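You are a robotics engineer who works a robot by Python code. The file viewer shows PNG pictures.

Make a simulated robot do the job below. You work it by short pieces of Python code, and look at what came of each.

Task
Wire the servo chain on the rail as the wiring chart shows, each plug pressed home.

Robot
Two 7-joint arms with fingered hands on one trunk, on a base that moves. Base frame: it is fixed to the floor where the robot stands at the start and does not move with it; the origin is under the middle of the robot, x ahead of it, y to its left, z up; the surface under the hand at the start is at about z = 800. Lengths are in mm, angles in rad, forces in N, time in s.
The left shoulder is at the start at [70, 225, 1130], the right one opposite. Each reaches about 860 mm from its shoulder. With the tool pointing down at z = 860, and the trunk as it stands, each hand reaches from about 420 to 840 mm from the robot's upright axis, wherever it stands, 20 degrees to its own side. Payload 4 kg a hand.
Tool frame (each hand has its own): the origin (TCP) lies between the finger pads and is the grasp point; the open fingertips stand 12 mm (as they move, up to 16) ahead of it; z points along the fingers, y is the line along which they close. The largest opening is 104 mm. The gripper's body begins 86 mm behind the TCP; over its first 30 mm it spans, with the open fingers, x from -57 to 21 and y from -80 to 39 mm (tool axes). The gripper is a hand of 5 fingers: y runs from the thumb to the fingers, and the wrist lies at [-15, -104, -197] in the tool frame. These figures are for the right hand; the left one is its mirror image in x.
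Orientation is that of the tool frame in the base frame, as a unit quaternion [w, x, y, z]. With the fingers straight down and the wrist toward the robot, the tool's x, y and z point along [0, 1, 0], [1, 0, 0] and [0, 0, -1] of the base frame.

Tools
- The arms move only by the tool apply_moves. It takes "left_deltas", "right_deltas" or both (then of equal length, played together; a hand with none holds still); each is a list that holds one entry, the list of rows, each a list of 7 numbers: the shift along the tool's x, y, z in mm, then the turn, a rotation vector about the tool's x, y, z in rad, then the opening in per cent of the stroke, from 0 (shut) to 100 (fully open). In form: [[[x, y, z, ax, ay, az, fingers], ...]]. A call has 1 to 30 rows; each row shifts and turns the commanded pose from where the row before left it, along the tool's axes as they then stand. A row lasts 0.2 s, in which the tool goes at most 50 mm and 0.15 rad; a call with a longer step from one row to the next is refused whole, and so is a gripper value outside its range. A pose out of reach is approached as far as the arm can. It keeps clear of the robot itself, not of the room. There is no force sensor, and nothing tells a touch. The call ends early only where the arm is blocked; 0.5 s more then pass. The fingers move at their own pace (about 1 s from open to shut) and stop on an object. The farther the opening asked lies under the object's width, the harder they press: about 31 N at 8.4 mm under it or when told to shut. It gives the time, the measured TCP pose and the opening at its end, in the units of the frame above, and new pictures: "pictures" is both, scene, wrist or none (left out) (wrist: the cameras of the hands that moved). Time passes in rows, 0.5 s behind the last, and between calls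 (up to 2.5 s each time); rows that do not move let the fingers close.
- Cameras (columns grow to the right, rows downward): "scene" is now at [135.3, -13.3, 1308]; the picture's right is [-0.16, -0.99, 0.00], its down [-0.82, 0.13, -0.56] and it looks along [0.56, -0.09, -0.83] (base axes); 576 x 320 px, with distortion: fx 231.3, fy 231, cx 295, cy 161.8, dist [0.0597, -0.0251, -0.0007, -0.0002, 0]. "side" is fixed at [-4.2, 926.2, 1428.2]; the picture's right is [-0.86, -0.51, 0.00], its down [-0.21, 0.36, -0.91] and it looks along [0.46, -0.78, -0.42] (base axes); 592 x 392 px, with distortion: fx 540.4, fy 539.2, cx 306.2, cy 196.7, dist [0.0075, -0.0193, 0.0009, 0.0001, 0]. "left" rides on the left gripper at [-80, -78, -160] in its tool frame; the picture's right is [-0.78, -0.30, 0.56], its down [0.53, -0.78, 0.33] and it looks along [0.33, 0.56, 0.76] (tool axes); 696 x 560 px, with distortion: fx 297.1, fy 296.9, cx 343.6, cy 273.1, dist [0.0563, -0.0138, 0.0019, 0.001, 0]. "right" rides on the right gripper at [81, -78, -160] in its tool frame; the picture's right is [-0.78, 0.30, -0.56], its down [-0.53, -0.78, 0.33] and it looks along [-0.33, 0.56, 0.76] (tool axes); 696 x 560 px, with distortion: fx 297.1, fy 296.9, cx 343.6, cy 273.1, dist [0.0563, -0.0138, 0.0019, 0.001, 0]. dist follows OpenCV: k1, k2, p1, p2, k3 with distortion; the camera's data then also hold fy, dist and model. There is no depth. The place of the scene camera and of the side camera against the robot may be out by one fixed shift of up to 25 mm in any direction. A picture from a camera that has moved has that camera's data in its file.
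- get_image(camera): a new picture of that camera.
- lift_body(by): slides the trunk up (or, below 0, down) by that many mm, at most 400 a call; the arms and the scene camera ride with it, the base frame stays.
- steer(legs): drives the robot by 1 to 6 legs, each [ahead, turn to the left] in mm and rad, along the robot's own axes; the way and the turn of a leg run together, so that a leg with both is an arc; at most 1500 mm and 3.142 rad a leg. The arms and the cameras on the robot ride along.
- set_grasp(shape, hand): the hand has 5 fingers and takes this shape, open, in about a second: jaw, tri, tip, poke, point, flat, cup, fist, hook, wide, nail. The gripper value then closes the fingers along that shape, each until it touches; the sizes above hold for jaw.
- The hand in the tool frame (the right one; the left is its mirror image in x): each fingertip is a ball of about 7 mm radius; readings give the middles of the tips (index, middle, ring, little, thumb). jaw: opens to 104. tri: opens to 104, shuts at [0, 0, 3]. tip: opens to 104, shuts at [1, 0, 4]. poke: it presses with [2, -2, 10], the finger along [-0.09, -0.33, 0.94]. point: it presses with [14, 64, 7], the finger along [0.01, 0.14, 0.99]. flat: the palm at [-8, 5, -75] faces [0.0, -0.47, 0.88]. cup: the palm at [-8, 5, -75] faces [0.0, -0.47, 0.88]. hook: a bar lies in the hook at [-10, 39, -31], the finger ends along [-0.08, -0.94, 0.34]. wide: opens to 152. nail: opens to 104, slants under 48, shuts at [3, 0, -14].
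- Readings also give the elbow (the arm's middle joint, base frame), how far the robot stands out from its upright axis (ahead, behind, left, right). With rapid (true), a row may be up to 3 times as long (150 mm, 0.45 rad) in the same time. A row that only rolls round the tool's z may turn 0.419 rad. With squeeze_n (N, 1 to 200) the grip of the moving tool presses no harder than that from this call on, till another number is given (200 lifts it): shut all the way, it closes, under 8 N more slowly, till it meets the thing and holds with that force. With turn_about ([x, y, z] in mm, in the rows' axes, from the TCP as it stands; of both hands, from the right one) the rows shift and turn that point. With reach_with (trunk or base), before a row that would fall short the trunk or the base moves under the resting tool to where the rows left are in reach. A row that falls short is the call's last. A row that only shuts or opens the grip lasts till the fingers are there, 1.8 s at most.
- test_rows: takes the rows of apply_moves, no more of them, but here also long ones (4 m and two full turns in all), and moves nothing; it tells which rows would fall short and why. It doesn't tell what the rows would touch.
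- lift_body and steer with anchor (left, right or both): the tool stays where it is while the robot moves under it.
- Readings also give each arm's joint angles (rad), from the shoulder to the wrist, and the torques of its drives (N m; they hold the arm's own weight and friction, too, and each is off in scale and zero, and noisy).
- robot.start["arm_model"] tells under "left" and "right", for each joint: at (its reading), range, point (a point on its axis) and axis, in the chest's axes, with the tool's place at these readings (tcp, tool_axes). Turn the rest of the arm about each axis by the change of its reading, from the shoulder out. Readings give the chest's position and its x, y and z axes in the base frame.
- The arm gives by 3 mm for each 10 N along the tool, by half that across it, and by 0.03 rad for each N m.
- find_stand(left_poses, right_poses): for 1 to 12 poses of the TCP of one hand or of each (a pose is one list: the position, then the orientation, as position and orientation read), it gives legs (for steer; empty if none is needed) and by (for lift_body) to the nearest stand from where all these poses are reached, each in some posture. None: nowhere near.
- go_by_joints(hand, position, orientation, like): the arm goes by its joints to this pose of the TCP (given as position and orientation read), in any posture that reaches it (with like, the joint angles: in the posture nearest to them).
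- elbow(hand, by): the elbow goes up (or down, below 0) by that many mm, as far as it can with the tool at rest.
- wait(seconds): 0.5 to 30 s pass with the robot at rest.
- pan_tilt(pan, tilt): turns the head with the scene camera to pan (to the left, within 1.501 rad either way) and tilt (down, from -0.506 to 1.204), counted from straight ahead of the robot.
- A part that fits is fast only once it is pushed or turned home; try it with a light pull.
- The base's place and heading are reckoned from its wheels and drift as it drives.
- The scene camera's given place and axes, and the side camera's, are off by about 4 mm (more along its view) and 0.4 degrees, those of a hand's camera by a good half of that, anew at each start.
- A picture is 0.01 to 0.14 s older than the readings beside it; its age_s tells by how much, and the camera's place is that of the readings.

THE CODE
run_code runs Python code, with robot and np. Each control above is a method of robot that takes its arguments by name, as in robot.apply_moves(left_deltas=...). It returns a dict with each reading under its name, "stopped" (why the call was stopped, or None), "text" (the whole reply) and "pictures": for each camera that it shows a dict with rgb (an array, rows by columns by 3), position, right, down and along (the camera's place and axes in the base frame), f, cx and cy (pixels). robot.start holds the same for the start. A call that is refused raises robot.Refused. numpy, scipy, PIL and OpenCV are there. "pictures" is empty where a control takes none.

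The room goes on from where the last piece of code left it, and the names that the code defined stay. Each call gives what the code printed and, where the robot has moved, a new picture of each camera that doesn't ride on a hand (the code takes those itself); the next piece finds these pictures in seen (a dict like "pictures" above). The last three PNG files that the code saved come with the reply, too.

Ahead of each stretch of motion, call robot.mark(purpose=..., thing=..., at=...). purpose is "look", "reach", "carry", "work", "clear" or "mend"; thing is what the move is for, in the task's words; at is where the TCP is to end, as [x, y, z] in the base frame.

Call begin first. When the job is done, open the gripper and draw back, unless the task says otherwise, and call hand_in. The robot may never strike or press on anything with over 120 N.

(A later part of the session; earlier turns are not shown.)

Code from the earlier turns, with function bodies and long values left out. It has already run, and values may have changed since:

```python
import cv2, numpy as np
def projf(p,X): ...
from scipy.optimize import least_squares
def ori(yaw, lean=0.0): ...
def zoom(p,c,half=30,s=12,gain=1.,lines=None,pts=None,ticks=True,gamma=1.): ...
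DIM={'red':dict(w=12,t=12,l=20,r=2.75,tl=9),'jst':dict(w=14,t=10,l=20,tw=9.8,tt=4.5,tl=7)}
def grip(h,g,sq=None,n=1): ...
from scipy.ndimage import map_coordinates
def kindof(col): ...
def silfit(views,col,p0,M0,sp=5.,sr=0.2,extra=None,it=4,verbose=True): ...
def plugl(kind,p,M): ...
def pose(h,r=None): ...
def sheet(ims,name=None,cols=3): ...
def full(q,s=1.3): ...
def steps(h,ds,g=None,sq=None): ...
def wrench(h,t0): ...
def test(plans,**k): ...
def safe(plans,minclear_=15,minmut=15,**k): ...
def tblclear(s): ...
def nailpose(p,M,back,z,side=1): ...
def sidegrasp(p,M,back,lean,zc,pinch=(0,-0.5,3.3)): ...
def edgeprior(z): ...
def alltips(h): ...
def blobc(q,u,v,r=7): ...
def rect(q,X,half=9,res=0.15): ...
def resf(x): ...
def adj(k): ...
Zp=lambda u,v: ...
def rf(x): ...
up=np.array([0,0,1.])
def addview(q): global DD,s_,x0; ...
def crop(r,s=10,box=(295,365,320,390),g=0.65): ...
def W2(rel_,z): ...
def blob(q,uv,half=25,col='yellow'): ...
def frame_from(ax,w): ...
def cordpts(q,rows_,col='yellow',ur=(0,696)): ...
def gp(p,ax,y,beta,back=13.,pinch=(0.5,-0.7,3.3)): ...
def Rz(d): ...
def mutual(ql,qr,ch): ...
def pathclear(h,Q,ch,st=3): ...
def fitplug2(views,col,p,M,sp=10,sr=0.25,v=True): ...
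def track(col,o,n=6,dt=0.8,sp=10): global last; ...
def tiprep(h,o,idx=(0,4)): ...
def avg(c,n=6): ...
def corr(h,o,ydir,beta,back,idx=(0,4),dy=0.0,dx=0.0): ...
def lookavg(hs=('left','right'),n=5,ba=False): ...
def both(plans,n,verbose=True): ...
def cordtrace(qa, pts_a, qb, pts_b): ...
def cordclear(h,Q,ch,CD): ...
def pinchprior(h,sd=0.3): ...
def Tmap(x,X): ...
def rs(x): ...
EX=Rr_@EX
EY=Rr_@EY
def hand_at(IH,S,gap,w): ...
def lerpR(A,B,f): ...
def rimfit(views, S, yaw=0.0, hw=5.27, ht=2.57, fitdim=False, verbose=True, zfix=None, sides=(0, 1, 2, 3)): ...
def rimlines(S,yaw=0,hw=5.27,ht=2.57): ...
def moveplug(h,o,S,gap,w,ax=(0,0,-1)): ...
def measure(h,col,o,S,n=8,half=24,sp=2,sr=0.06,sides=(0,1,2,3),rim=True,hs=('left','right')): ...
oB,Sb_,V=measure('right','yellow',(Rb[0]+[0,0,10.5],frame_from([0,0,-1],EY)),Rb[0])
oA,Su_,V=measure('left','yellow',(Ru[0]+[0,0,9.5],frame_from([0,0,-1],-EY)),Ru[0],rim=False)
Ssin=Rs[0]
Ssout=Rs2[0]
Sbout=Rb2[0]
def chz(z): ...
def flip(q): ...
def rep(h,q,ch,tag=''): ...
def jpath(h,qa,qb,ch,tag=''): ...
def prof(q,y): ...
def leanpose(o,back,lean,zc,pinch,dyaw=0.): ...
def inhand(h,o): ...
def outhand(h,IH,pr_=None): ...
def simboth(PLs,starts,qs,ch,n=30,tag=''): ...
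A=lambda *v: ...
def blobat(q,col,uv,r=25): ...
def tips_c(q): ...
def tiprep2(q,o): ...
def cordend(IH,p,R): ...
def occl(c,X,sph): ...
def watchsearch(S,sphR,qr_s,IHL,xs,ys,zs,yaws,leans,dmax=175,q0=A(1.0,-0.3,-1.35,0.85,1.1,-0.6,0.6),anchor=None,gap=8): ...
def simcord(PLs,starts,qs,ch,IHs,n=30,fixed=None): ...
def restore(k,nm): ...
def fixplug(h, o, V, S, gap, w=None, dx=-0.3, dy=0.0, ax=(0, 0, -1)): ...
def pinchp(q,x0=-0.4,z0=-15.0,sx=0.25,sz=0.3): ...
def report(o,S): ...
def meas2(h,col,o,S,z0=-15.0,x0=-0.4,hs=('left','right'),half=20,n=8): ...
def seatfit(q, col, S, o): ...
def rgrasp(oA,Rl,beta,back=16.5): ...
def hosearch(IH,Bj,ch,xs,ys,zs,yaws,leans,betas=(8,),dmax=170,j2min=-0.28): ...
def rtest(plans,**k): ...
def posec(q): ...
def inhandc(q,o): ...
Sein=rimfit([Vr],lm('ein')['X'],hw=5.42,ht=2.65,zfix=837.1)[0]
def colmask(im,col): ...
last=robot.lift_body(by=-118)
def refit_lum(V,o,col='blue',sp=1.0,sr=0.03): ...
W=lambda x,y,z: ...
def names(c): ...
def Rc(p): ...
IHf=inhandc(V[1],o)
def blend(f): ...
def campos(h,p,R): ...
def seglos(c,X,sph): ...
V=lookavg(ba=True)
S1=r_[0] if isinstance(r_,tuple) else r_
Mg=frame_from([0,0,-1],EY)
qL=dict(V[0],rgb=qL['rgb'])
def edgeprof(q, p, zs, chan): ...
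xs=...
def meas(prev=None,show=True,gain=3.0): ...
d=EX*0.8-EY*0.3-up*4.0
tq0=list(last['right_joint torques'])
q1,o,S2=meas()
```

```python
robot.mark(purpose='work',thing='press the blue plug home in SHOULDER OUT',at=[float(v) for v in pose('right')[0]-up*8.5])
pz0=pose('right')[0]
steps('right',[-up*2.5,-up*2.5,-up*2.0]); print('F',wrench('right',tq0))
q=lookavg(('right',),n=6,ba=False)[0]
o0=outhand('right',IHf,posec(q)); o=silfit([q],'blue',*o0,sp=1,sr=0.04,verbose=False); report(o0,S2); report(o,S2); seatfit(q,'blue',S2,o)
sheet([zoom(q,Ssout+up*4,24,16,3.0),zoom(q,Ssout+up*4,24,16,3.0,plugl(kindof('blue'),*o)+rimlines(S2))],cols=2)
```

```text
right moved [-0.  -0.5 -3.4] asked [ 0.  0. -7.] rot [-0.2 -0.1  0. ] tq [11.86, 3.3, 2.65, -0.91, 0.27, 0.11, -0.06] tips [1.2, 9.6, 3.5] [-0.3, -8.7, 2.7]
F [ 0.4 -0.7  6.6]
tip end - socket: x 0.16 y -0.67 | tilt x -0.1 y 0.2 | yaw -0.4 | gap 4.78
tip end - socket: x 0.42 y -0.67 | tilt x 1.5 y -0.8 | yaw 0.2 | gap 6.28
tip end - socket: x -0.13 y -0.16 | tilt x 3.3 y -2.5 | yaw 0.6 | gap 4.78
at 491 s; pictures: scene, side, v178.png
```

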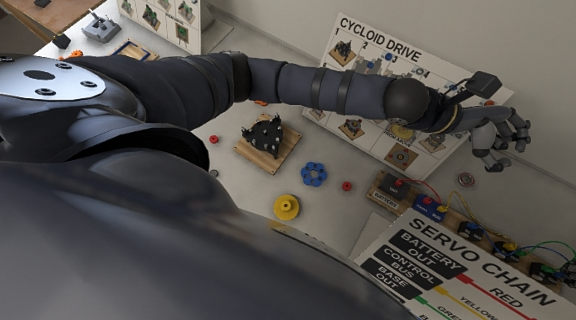

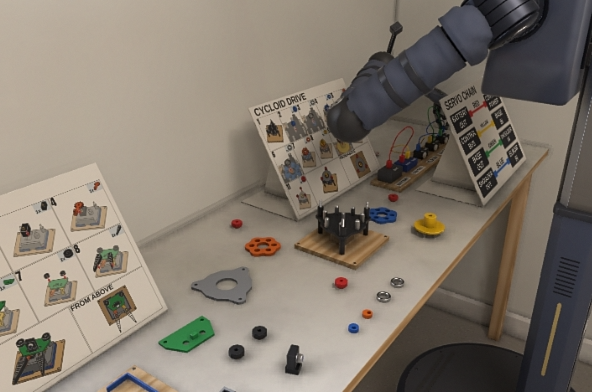

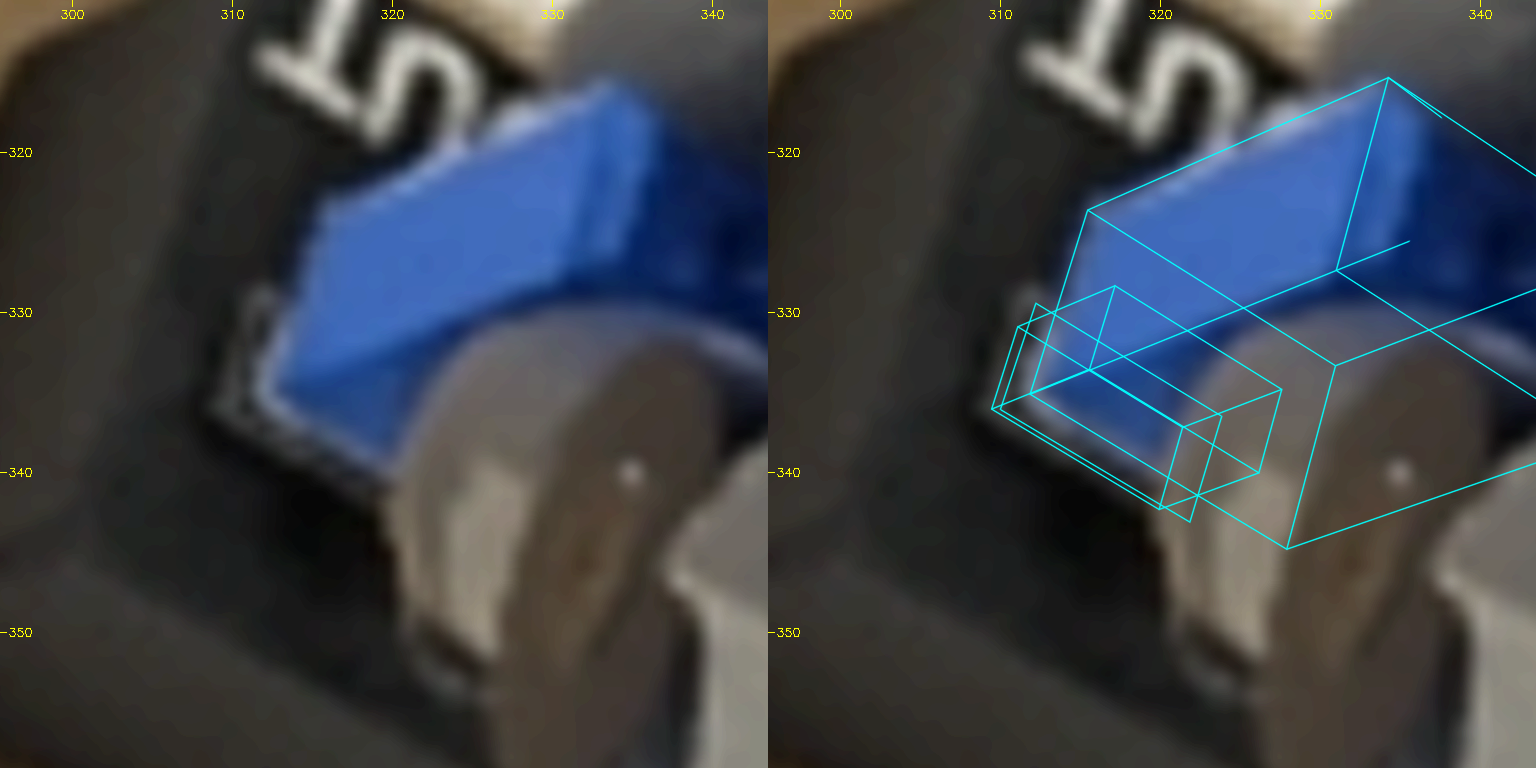

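```python
steps('right',[-up*3+EY*0.2,-up*3+EY*0.1,-up*3]); print('F',wrench('right',tq0), 'dz',pose('right')[0]-pz0)
q=lookavg(('right',),n=6,ba=False)[0]
o0=outhand('right',IHf,posec(q)); o=silfit([q],'blue',*o0,sp=1,sr=0.03,verbose=False); report(o0,S2); report(o,S2); os_=seatfit(q,'blue',S2,o)
Mb=frame_from([0,0,-1],-EY)
sheet([zoom(q,Ssout+up*4,24,16,3.0),zoom(q,Ssout+up*4,24,16,3.0,plugl(kindof('blue'),S1-EX*0.3,Mb))],cols=2)
```

```text
right moved [ 0.2 -0.6 -6.3] asked [ 0.   0.3 -9. ] rot [-0.2  0.  -0.1] tq [9.52, 2.03, 2.15, -0.54, 0.6, -0.66, -0.15] tips [1.2, 9.6, 3.5] [-0.5, -7.5, 3.3]
F [ 0.2 -1.3 13.5] dz [ 0.1 -1.  -9.7]
tip end - socket: x 0.37 y -1.33 | tilt x -0.1 y -0.0 | yaw -0.5 | gap -1.53
tip end - socket: x 0.58 y -1.85 | tilt x 1.2 y -1.3 | yaw 1.3 | gap 0.97
tip end - socket: x -0.13 y -0.59 | tilt x 7.0 y -4.3 | yaw 2.4 | gap -2.33
at 491 s; pictures: scene, side, v179.png
```

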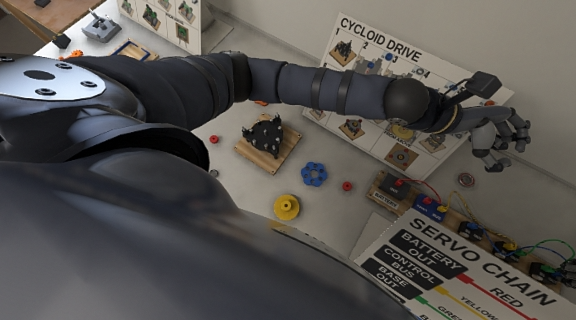

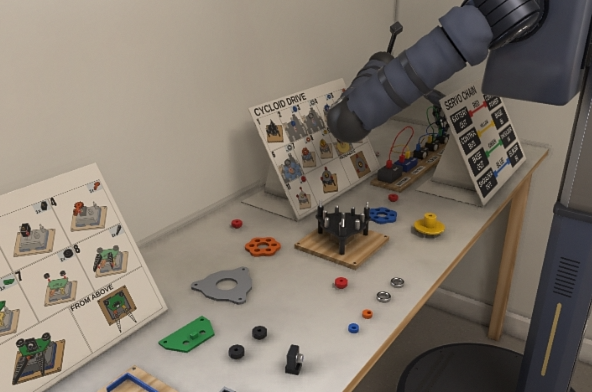

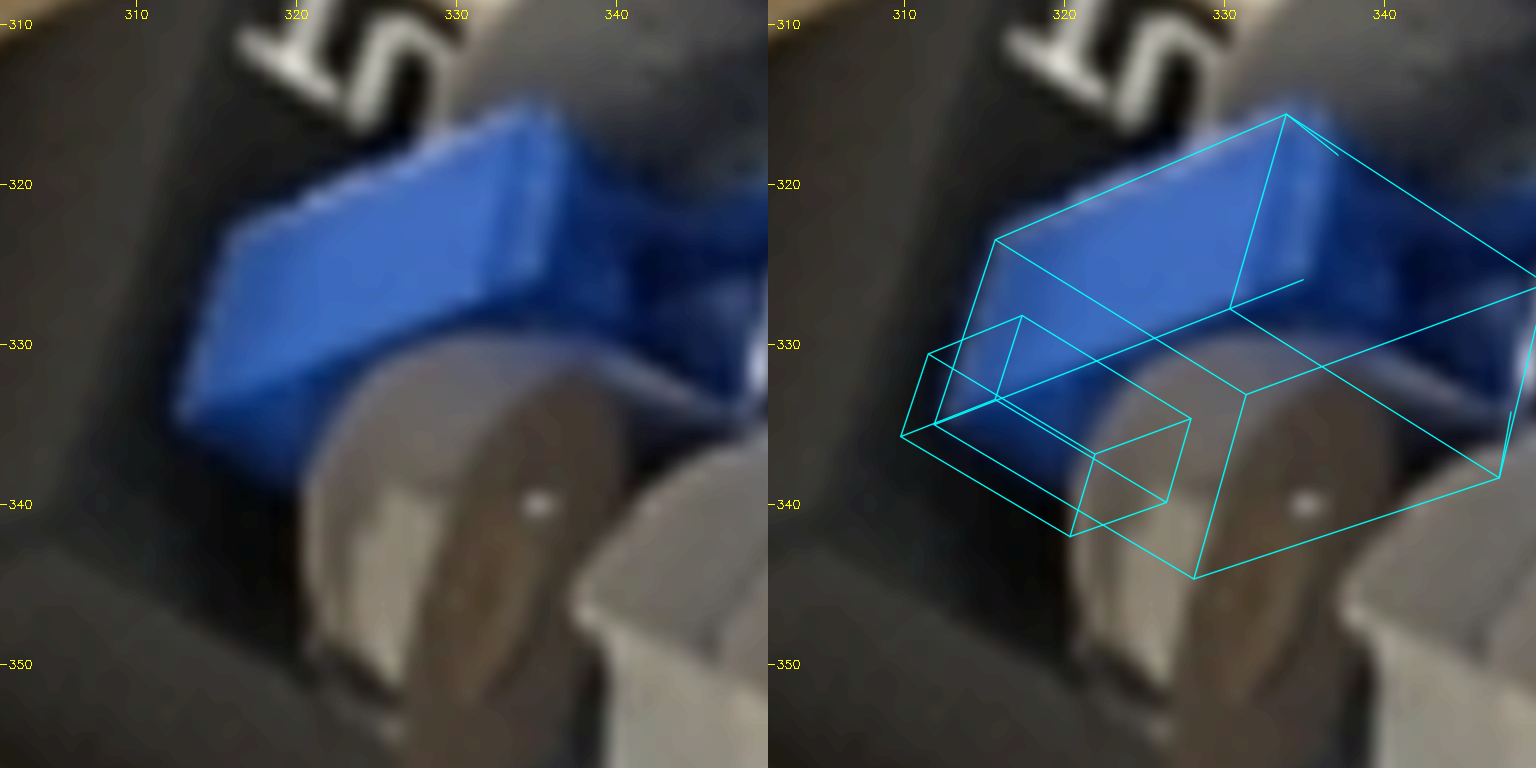

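```python
qa=q; pa_=pose('right')[0]
steps('right',[-up*1.5,-up*1.2]); print('F',wrench('right',tq0), 'dz',pose('right')[0]-pz0)
qb=lookavg(('right',),n=6,ba=False)[0]
def fixedfit(q):
    def ex(p,M): 
        d=p-S1; return np.array([(d@EX+0.3)/0.15,(d@EY)/0.15])
    r=silfit([q],'blue',S1-EX*0.3,Mb,sp=2,sr=0.005,it=6,extra=ex,verbose=False); report(r,S1); return r
fixedfit(qa);fixedfit(qb)
sheet([zoom(k,Ssout+up*4,24,16,3.0,plugl(kindof('blue'),S1-EX*0.3,Mb)) for k in (qa,qb)],cols=2)
```

```text
right moved [ 0.   1.1 -2.6] asked [ 0.   0.  -2.7] rot [ 0.  0. -0.] tq [8.33, 2.09, 1.75, 0.16, 0.56, -1.04, -0.09] tips [0.9, 9.6, 3.7] [0.5, -7.5, 2.4]
F [ 1.  -1.5 16. ] dz [  0.2   0.1 -12.3]
tip end - socket: x -0.35 y -0.28 | tilt x 0.3 y -0.1 | yaw 0.2 | gap 0.81
tip end - socket: x -0.03 y 0.22 | tilt x -0.1 y -0.1 | yaw 0.3 | gap 0.08
at 492 s; pictures: scene, side, v180.png
```

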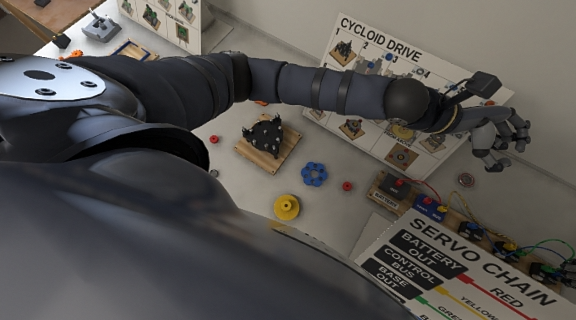

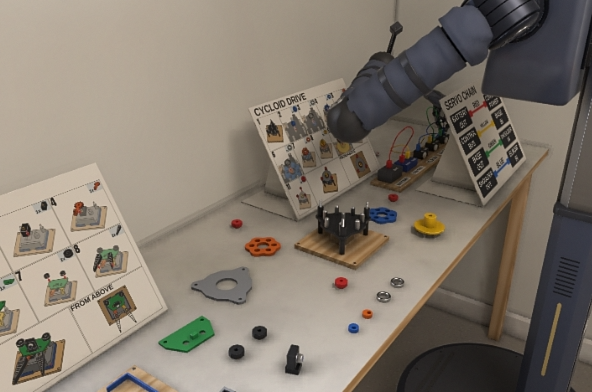

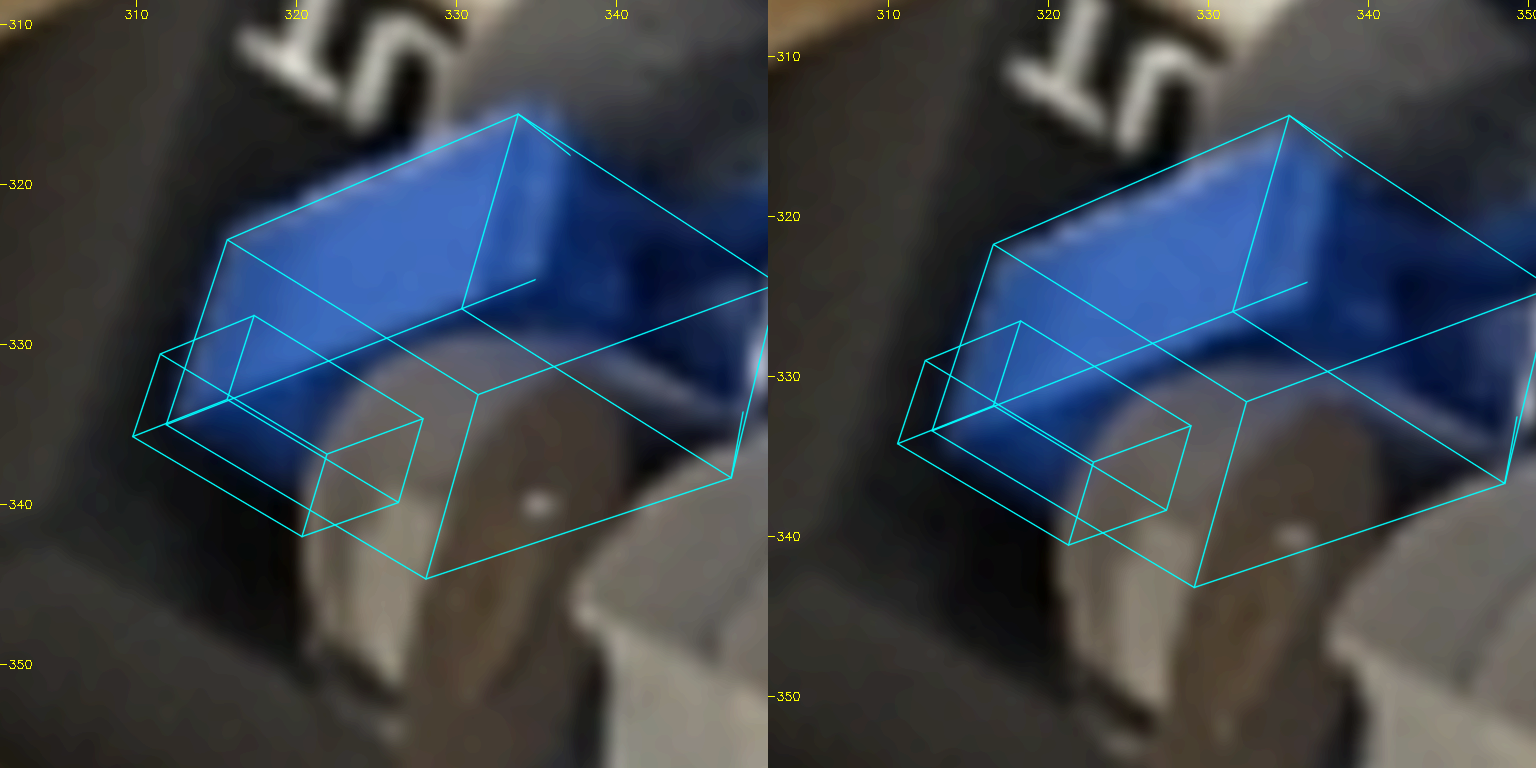

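```python
def reg(qa,qb,box,f):
    A_=f(qa['rgb'].astype(float));B_=f(qb['rgb'].astype(float))
    u,v=np.meshgrid(np.arange(box[0],box[2],0.5),np.arange(box[1],box[3],0.5))
    a=map_coordinates(A_,[v,u],order=3)
    def r(x): return (map_coordinates(B_,[v+x[1],u+x[0]],order=3)*x[2]+x[3]-a).ravel()
    return min((least_squares(r,[a0,b0,1,0]) for a0 in (-2,0,2) for b0 in (-2,0,2)),key=lambda s:s.cost).x[:2]
gr=lambda im:im[...,0]; bl=lambda im:im[...,2]
print('letters',np.round(reg(qa,qb,(314,306,326,317),gr),2),'plug',np.round(reg(qa,qb,(311,321,320,337),bl),2))
print('px per mm down',projf(qb,S1-up)[0]-projf(qb,S1)[0])
print('pred shift letters',projf(qb,S1-EX*12)[0]-projf(qa,S1-EX*12)[0],'plug',projf(qb,S1-EY*7+up*2)[0]-projf(qa,S1-EY*7+up*2)[0])
```

```text
letters [ 0.9 -0.4] plug [ 0.9 -0.4]
px per mm down [-0.9  0.3]
pred shift letters [ 1.  -1.7] plug [ 0.9 -1.7]
at 492 s; pictures: none, as the robot has not moved
```

```python
robot.mark(purpose='work',thing='light pull on the blue plug in SHOULDER OUT',at=[float(v) for v in pose('right')[0]+up*4])
steps('right',[up*3.5,up*3.5,up*3.5]); print('F',wrench('right',tq0), 'dz',pose('right')[0]-pz0)
qc=lookavg(('right',),n=6,ba=False)[0]
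print('letters',np.round(reg(qa,qc,(314,306,326,317),gr),2),'plug',np.round(reg(qa,qc,(311,321,320,337),bl),2))
fixedfit(qc)
sheet([zoom(k,(322,328),24,16,3.0) for k in (qb,qc)],cols=2)
```

```text
right moved [ 0.5 -0.5  5.1] asked [ 0.   0.  10.5] rot [0.3 0.1 0.1] tq [14.82, 4.86, 3.21, -1.18, 0.11, 1.06, 0.03] tips [0.9, 9.6, 3.7] [-0.3, -8.2, 2.9]
F [ 0.8 -0.3 -2.2] dz [ 0.7 -0.4 -7.2]
letters [-0.5  0.3] plug [-0.7  0.3]
tip end - socket: x 0.09 y 0.37 | tilt x -0.0 y -0.1 | yaw 0.3 | gap 2.47
at 493 s; pictures: scene, side, v181.png
```

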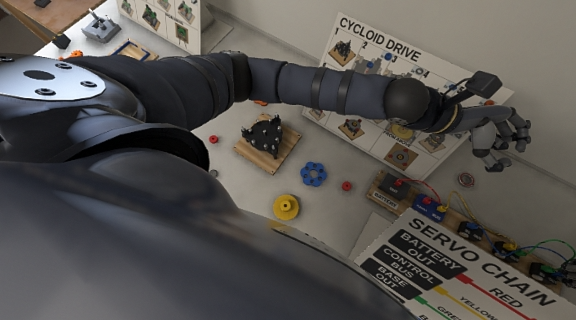

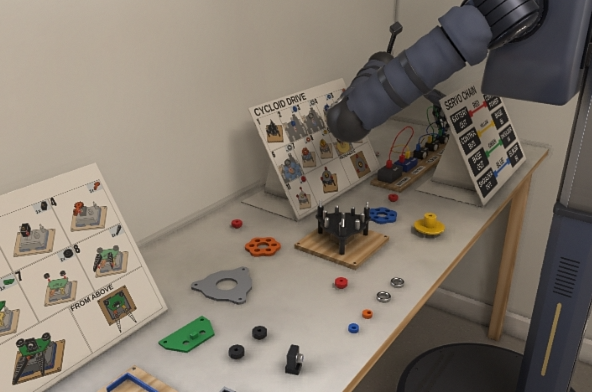

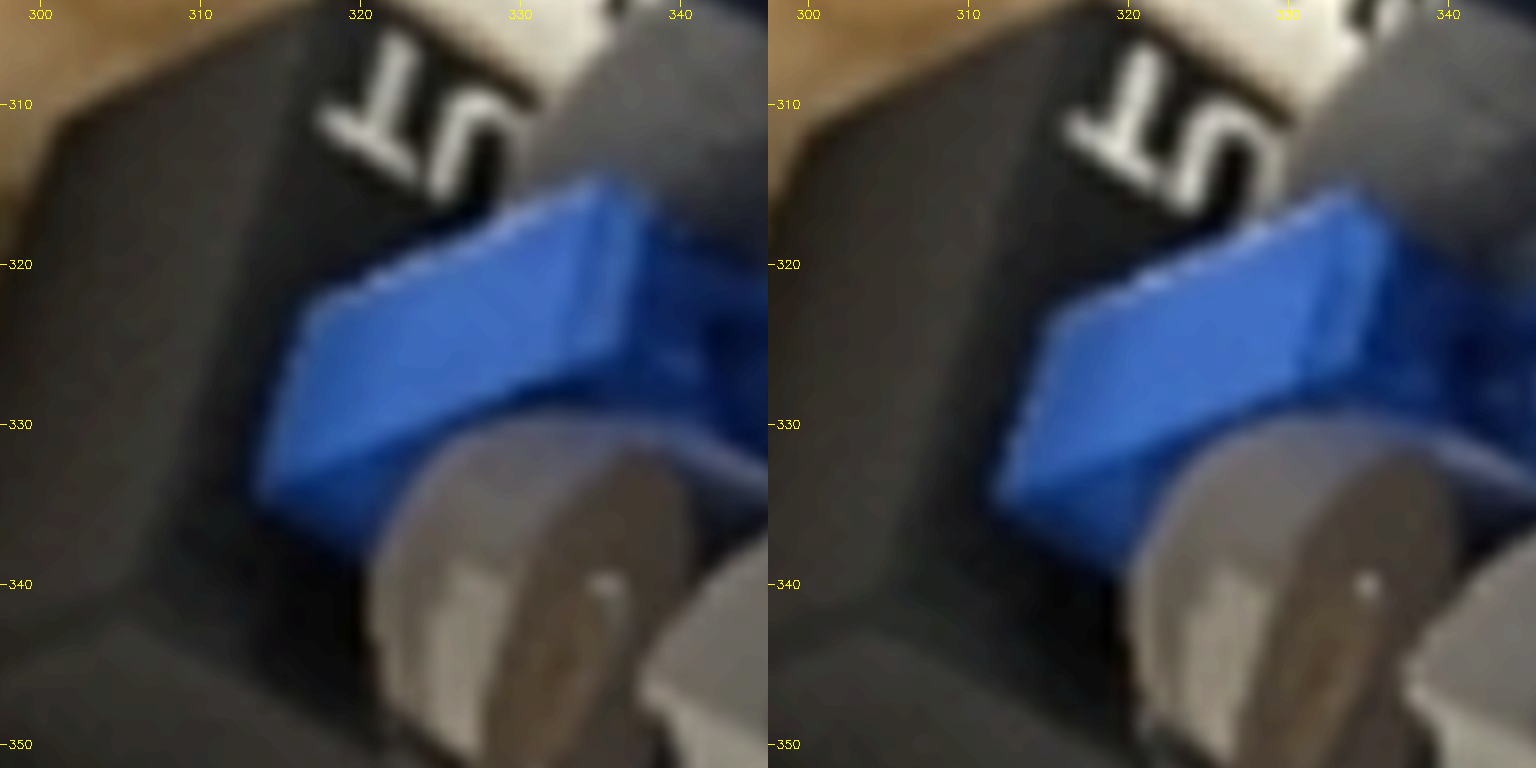

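```python
steps('right',[up*1.6]); print('F',wrench('right',tq0), 'dz',pose('right')[0]-pz0)
qd=lookavg(('right',),n=6,ba=False)[0]
print('letters',np.round(reg(qa,qd,(314,306,326,317),gr),2),'plug',np.round(reg(qa,qd,(311,321,320,337),bl),2))
qL2=lookavg(('left',),n=6,ba=False)[0]
sheet([zoom(qd,(322,328),24,16,3.0),zoom(qL2,(395,360),32,12,2.0)],cols=2)
sheet([full(qL2),full(qd)],cols=2)
```

```text
right moved [-0.9  0.  -1.3] asked [0.  0.  1.6] rot [ 0.1 -0.1  0.1] tq [16.84, 5.2, 3.52, -2.14, -0.07, 1.81, 0.05] tips [0.9, 9.6, 3.7] [0.1, -8.7, 3.1]
F [ 0.2  0.4 -7.2] dz [-0.3 -0.3 -8.5]
letters [-1.2  0.9] plug [-1.1  0.8]
at 494 s; pictures: scene, side, v182.png, v183.png
```

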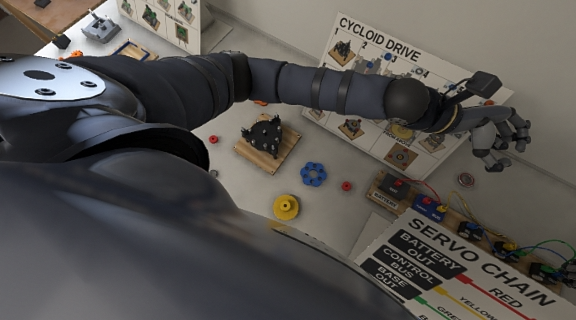

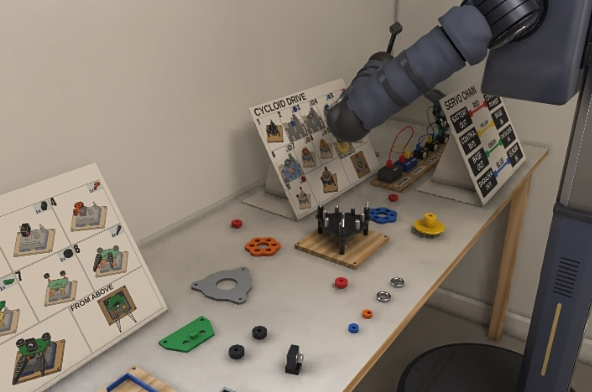

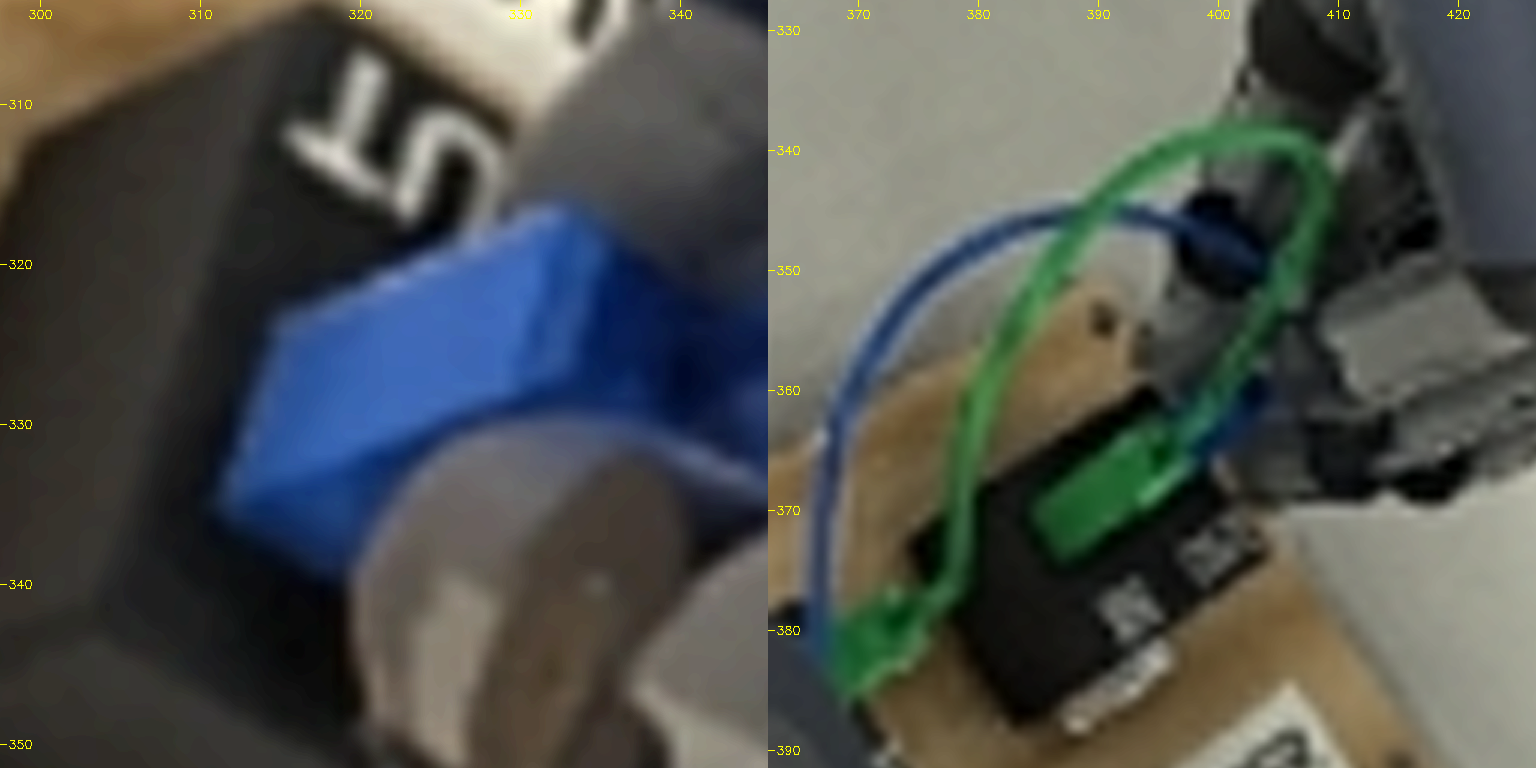

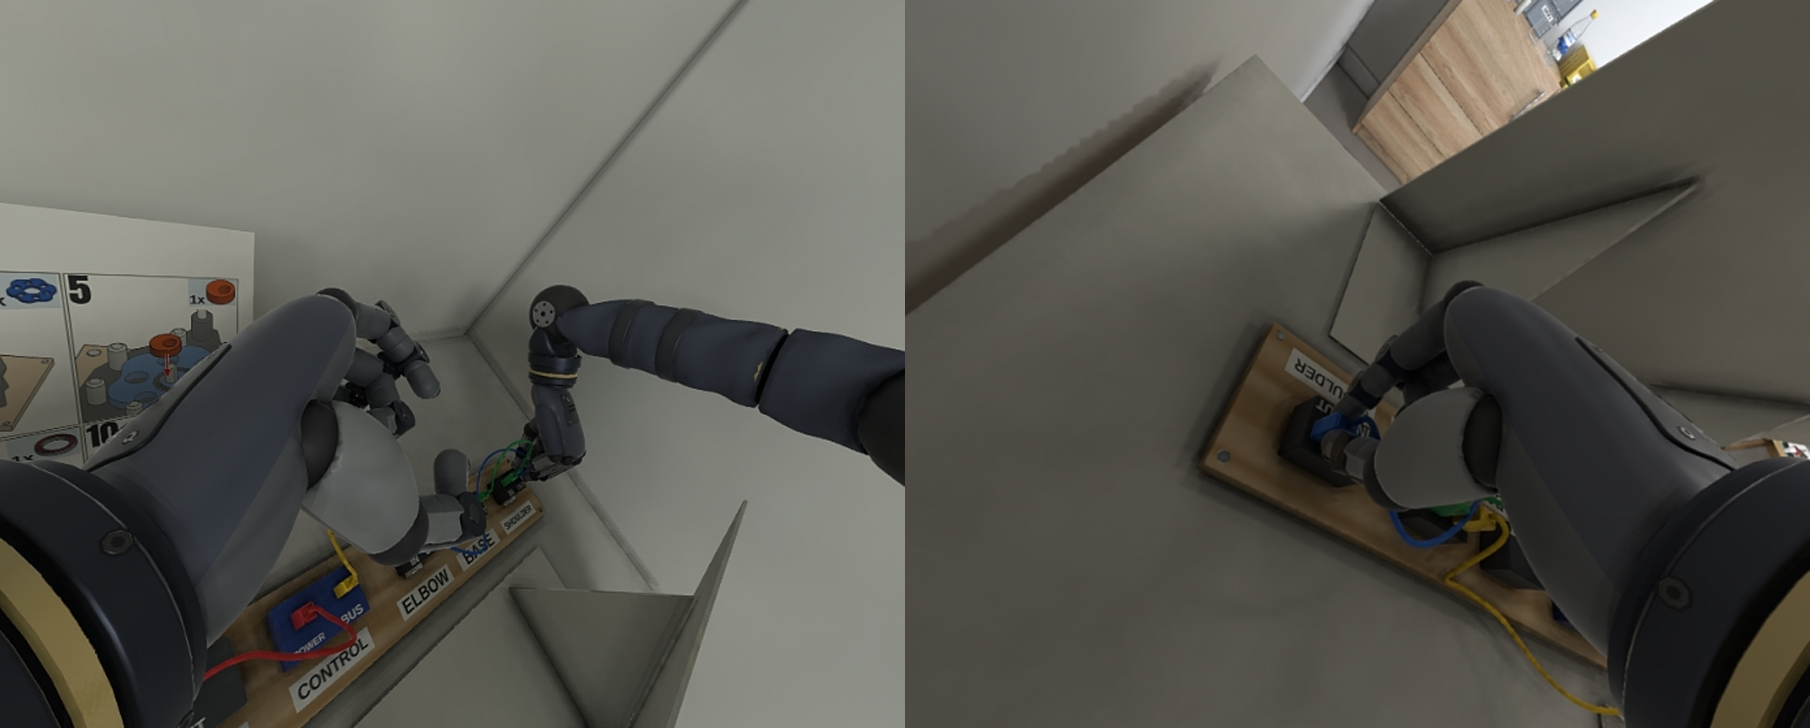

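```python
pr_,Rr=pose('right'); pl,Rl=pose('left')
PF={'right':[(pr_+A(0,-3,36),Rr,26),(A(508,-846,975),blend(.95),32),(A(505,-800,1065),blend(.75),70),(A(490,-745,1110),blend(.55),100)],
    'left':[(pl+A(-1,2,2),Rl,32),(pl+A(-8,12,10),Rl,50),(pl+A(-25,36,25),ori(-20,60),80),(pl+A(-40,60,36),ori(-22,55),100)]}
test(PF,speed=0.5)
```

```text
rows 22 ikerr 0.0002 mutual 215
  right clear (39, 'wallR', 9) low 844 q [1.58, 1.31, -1.69, 1.47, -0.79, 1.82, 1.03] elbow [ 255.8 -860.9 1317.3]
  left clear (108, 'cyc', 0) low 1057 q [1.0, 0.51, -1.28, 2.15, 0.75, -0.78, 1.6] elbow [ 491.1   30.1 1162.5]
every row is in reach
at 494 s; pictures: scene, side
```

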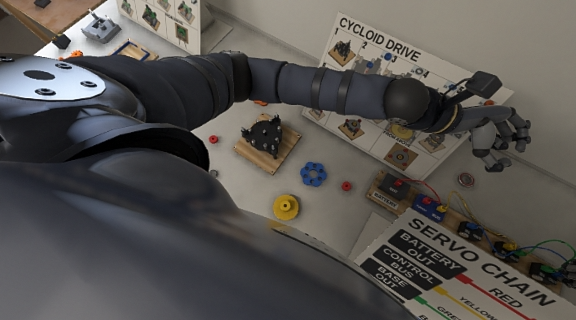

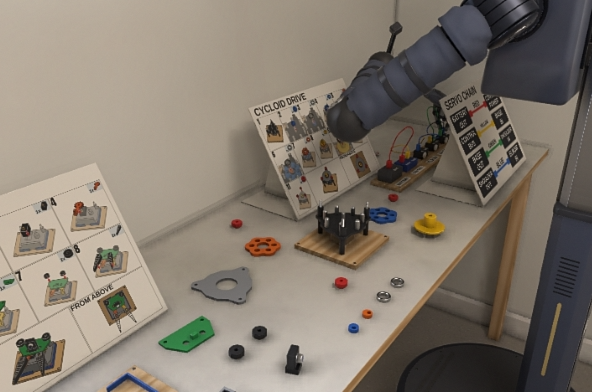

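```python
robot.mark(purpose='clear',thing='blue plug in SHOULDER OUT; both hands draw back',at=[490,-745,1110])
steps('right',[-up*2.8]); grip('right',24)
pr_,Rr=pose('right')
PF['right'][0]=(pr_+A(0,-2,36),Rr,26); PF['right'][1]=(A(508,-838,975),blend(.95),32); PF['right'][2]=(A(505,-792,1065),blend(.75),70)
safe(PF,speed=0.5)
V=lookavg(ba=True,n=8)
sheet([full(V[0]),full(V[1])],cols=2)
```

```text
right moved [ 0.3 -0.3 -0.1] asked [ 0.   0.  -2.8] rot [-0.1  0.1  0. ] tq [15.59, 5.36, 3.14, -1.05, 0.09, 1.32, 0.07] tips [0.9, 9.6, 3.7] [0.1, -8.7, 3.1]
right opening 26.1 [0.2, 19.5, 4.0] [-0.3, -20.7, 3.0] [507.3, -842.4, 856.7]
rows 22 ikerr 0.0002 mutual 215
  right clear (49, 'wallR', 4) low 844 q [1.56, 1.31, -1.66, 1.46, -0.8, 1.83, 1.03] elbow [ 255.6 -859.  1315.8]
  left clear (110, 'chart', 22) low 1058 q [1.0, 0.51, -1.28, 2.14, 0.75, -0.78, 1.6] elbow [ 491.2   30.  1162.2]
right err [-0.2  1.6 -0.3] [-0.31, -0.19, 0.15]
left err [-1.6 -2.4 -1.1] [0.06, -0.1, 0.55]
right [490.2, -742.8, 1109.8] open 96.2 q [1.583, 1.316, -1.682, 1.48, -0.798, 1.819, 1.037] elb [255.1, -861.6, 1317.2]
left [516.5, -473.6, 1126.4] open 100.1 q [0.99, 0.499, -1.276, 2.15, 0.726, -0.805, 1.613] elb [492.5, 28.2, 1160.1]
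at 504 s; pictures: scene, side, v184.png
```

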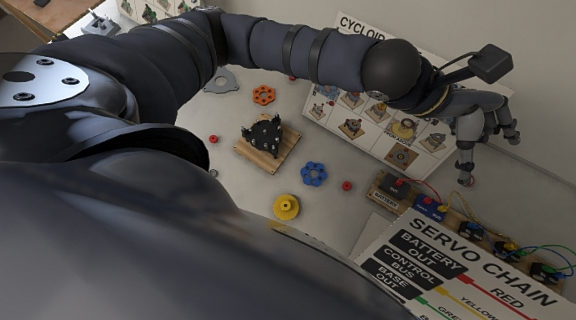

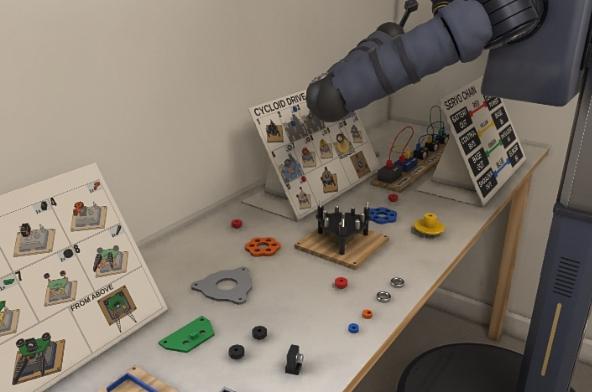

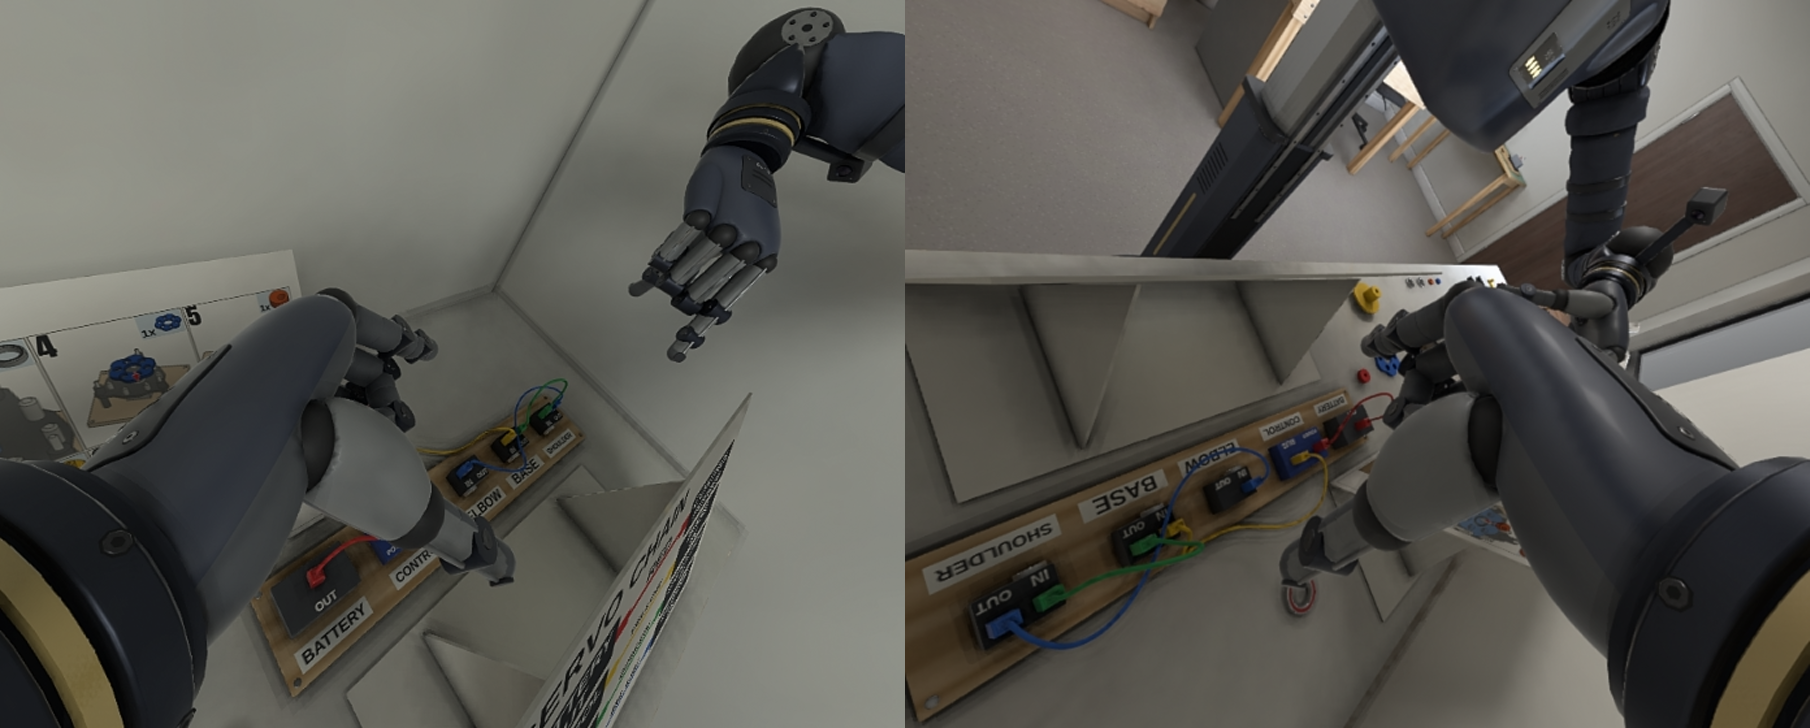

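```python
cands={k:v for k,v in globals().items() if isinstance(v,np.ndarray) and v.shape==(3,) and k.startswith('S') and 825<v[2]<845}
print({k:np.round(v,1).tolist() for k,v in cands.items()})
ims=[]
for col,S in (('blue',Ssout),('green',Ssin),('green',Sbout),('yellow',Sb_),('blue',Sein),('yellow',Su_)):
    def ex(p,M,S=S):
        d=p-S; return np.array([(d@EX+0.3)/0.3,(d@EY)/0.3])
    try:
        r=silfit(V,col,S-EX*0.3,Mb,sp=2,sr=0.005,it=5,extra=ex,verbose=False); print(col,end=' '); report(r,S)
    except Exception as e: print(col,e)
    ims.append(zoom(V[1],S+up*10,22,12,2.2,plugl(kindof(col),S-EX*0.3,Mb)))
sheet(ims,cols=3)
sheet([zoom(V[1],(110,450),90,5,1.8),zoom(V[1],(290,350),90,5,1.8),zoom(V[0],(385,340),90,5,1.6),zoom(V[0],(270,440),90,5,1.6)],cols=2)
```

```text
{'S': [504.9, -843.4, 837.1], 'S2': [505.1, -843.0, 837.1], 'Sb': [535.3, -436.1, 844.9], 'Sp': [528.7, -521.5, 834.8], 'Sbin': [513.9, -729.1, 837.2], 'Sbus': [528.0, -562.4, 834.7], 'Sb_': [514.2, -729.0, 837.1], 'Su_': [527.8, -561.7, 834.5], 'Sbout': [512.2, -753.7, 837.1], 'Ssin': [506.9, -818.5, 837.1], 'Ssout': [504.9, -843.4, 837.1], 'Sm': [506.9, -818.5, 837.1], 'Sein': [521.6, -639.1, 837.1], 'S1': [505.6, -844.2, 837.1]}
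blue tip end - socket: x -0.36 y 0.37 | tilt x -0.6 y 0.3 | yaw 0.1 | gap 6.14
green tip end - socket: x -0.12 y -0.05 | tilt x -1.0 y -0.2 | yaw 0.2 | gap 0.23
green tip end - socket: x -0.10 y -0.36 | tilt x -0.5 y -0.0 | yaw 0.1 | gap 1.63
yellow tip end - socket: x -0.15 y 0.35 | tilt x -0.2 y -0.1 | yaw 0.1 | gap -0.03
blue tip end - socket: x -0.03 y 0.31 | tilt x -0.2 y -0.0 | yaw 0.2 | gap -0.22
yellow tip end - socket: x -0.07 y -0.08 | tilt x -0.2 y 0.0 | yaw 0.1 | gap -0.60
at 504 s; pictures: v185.png, v186.png
```

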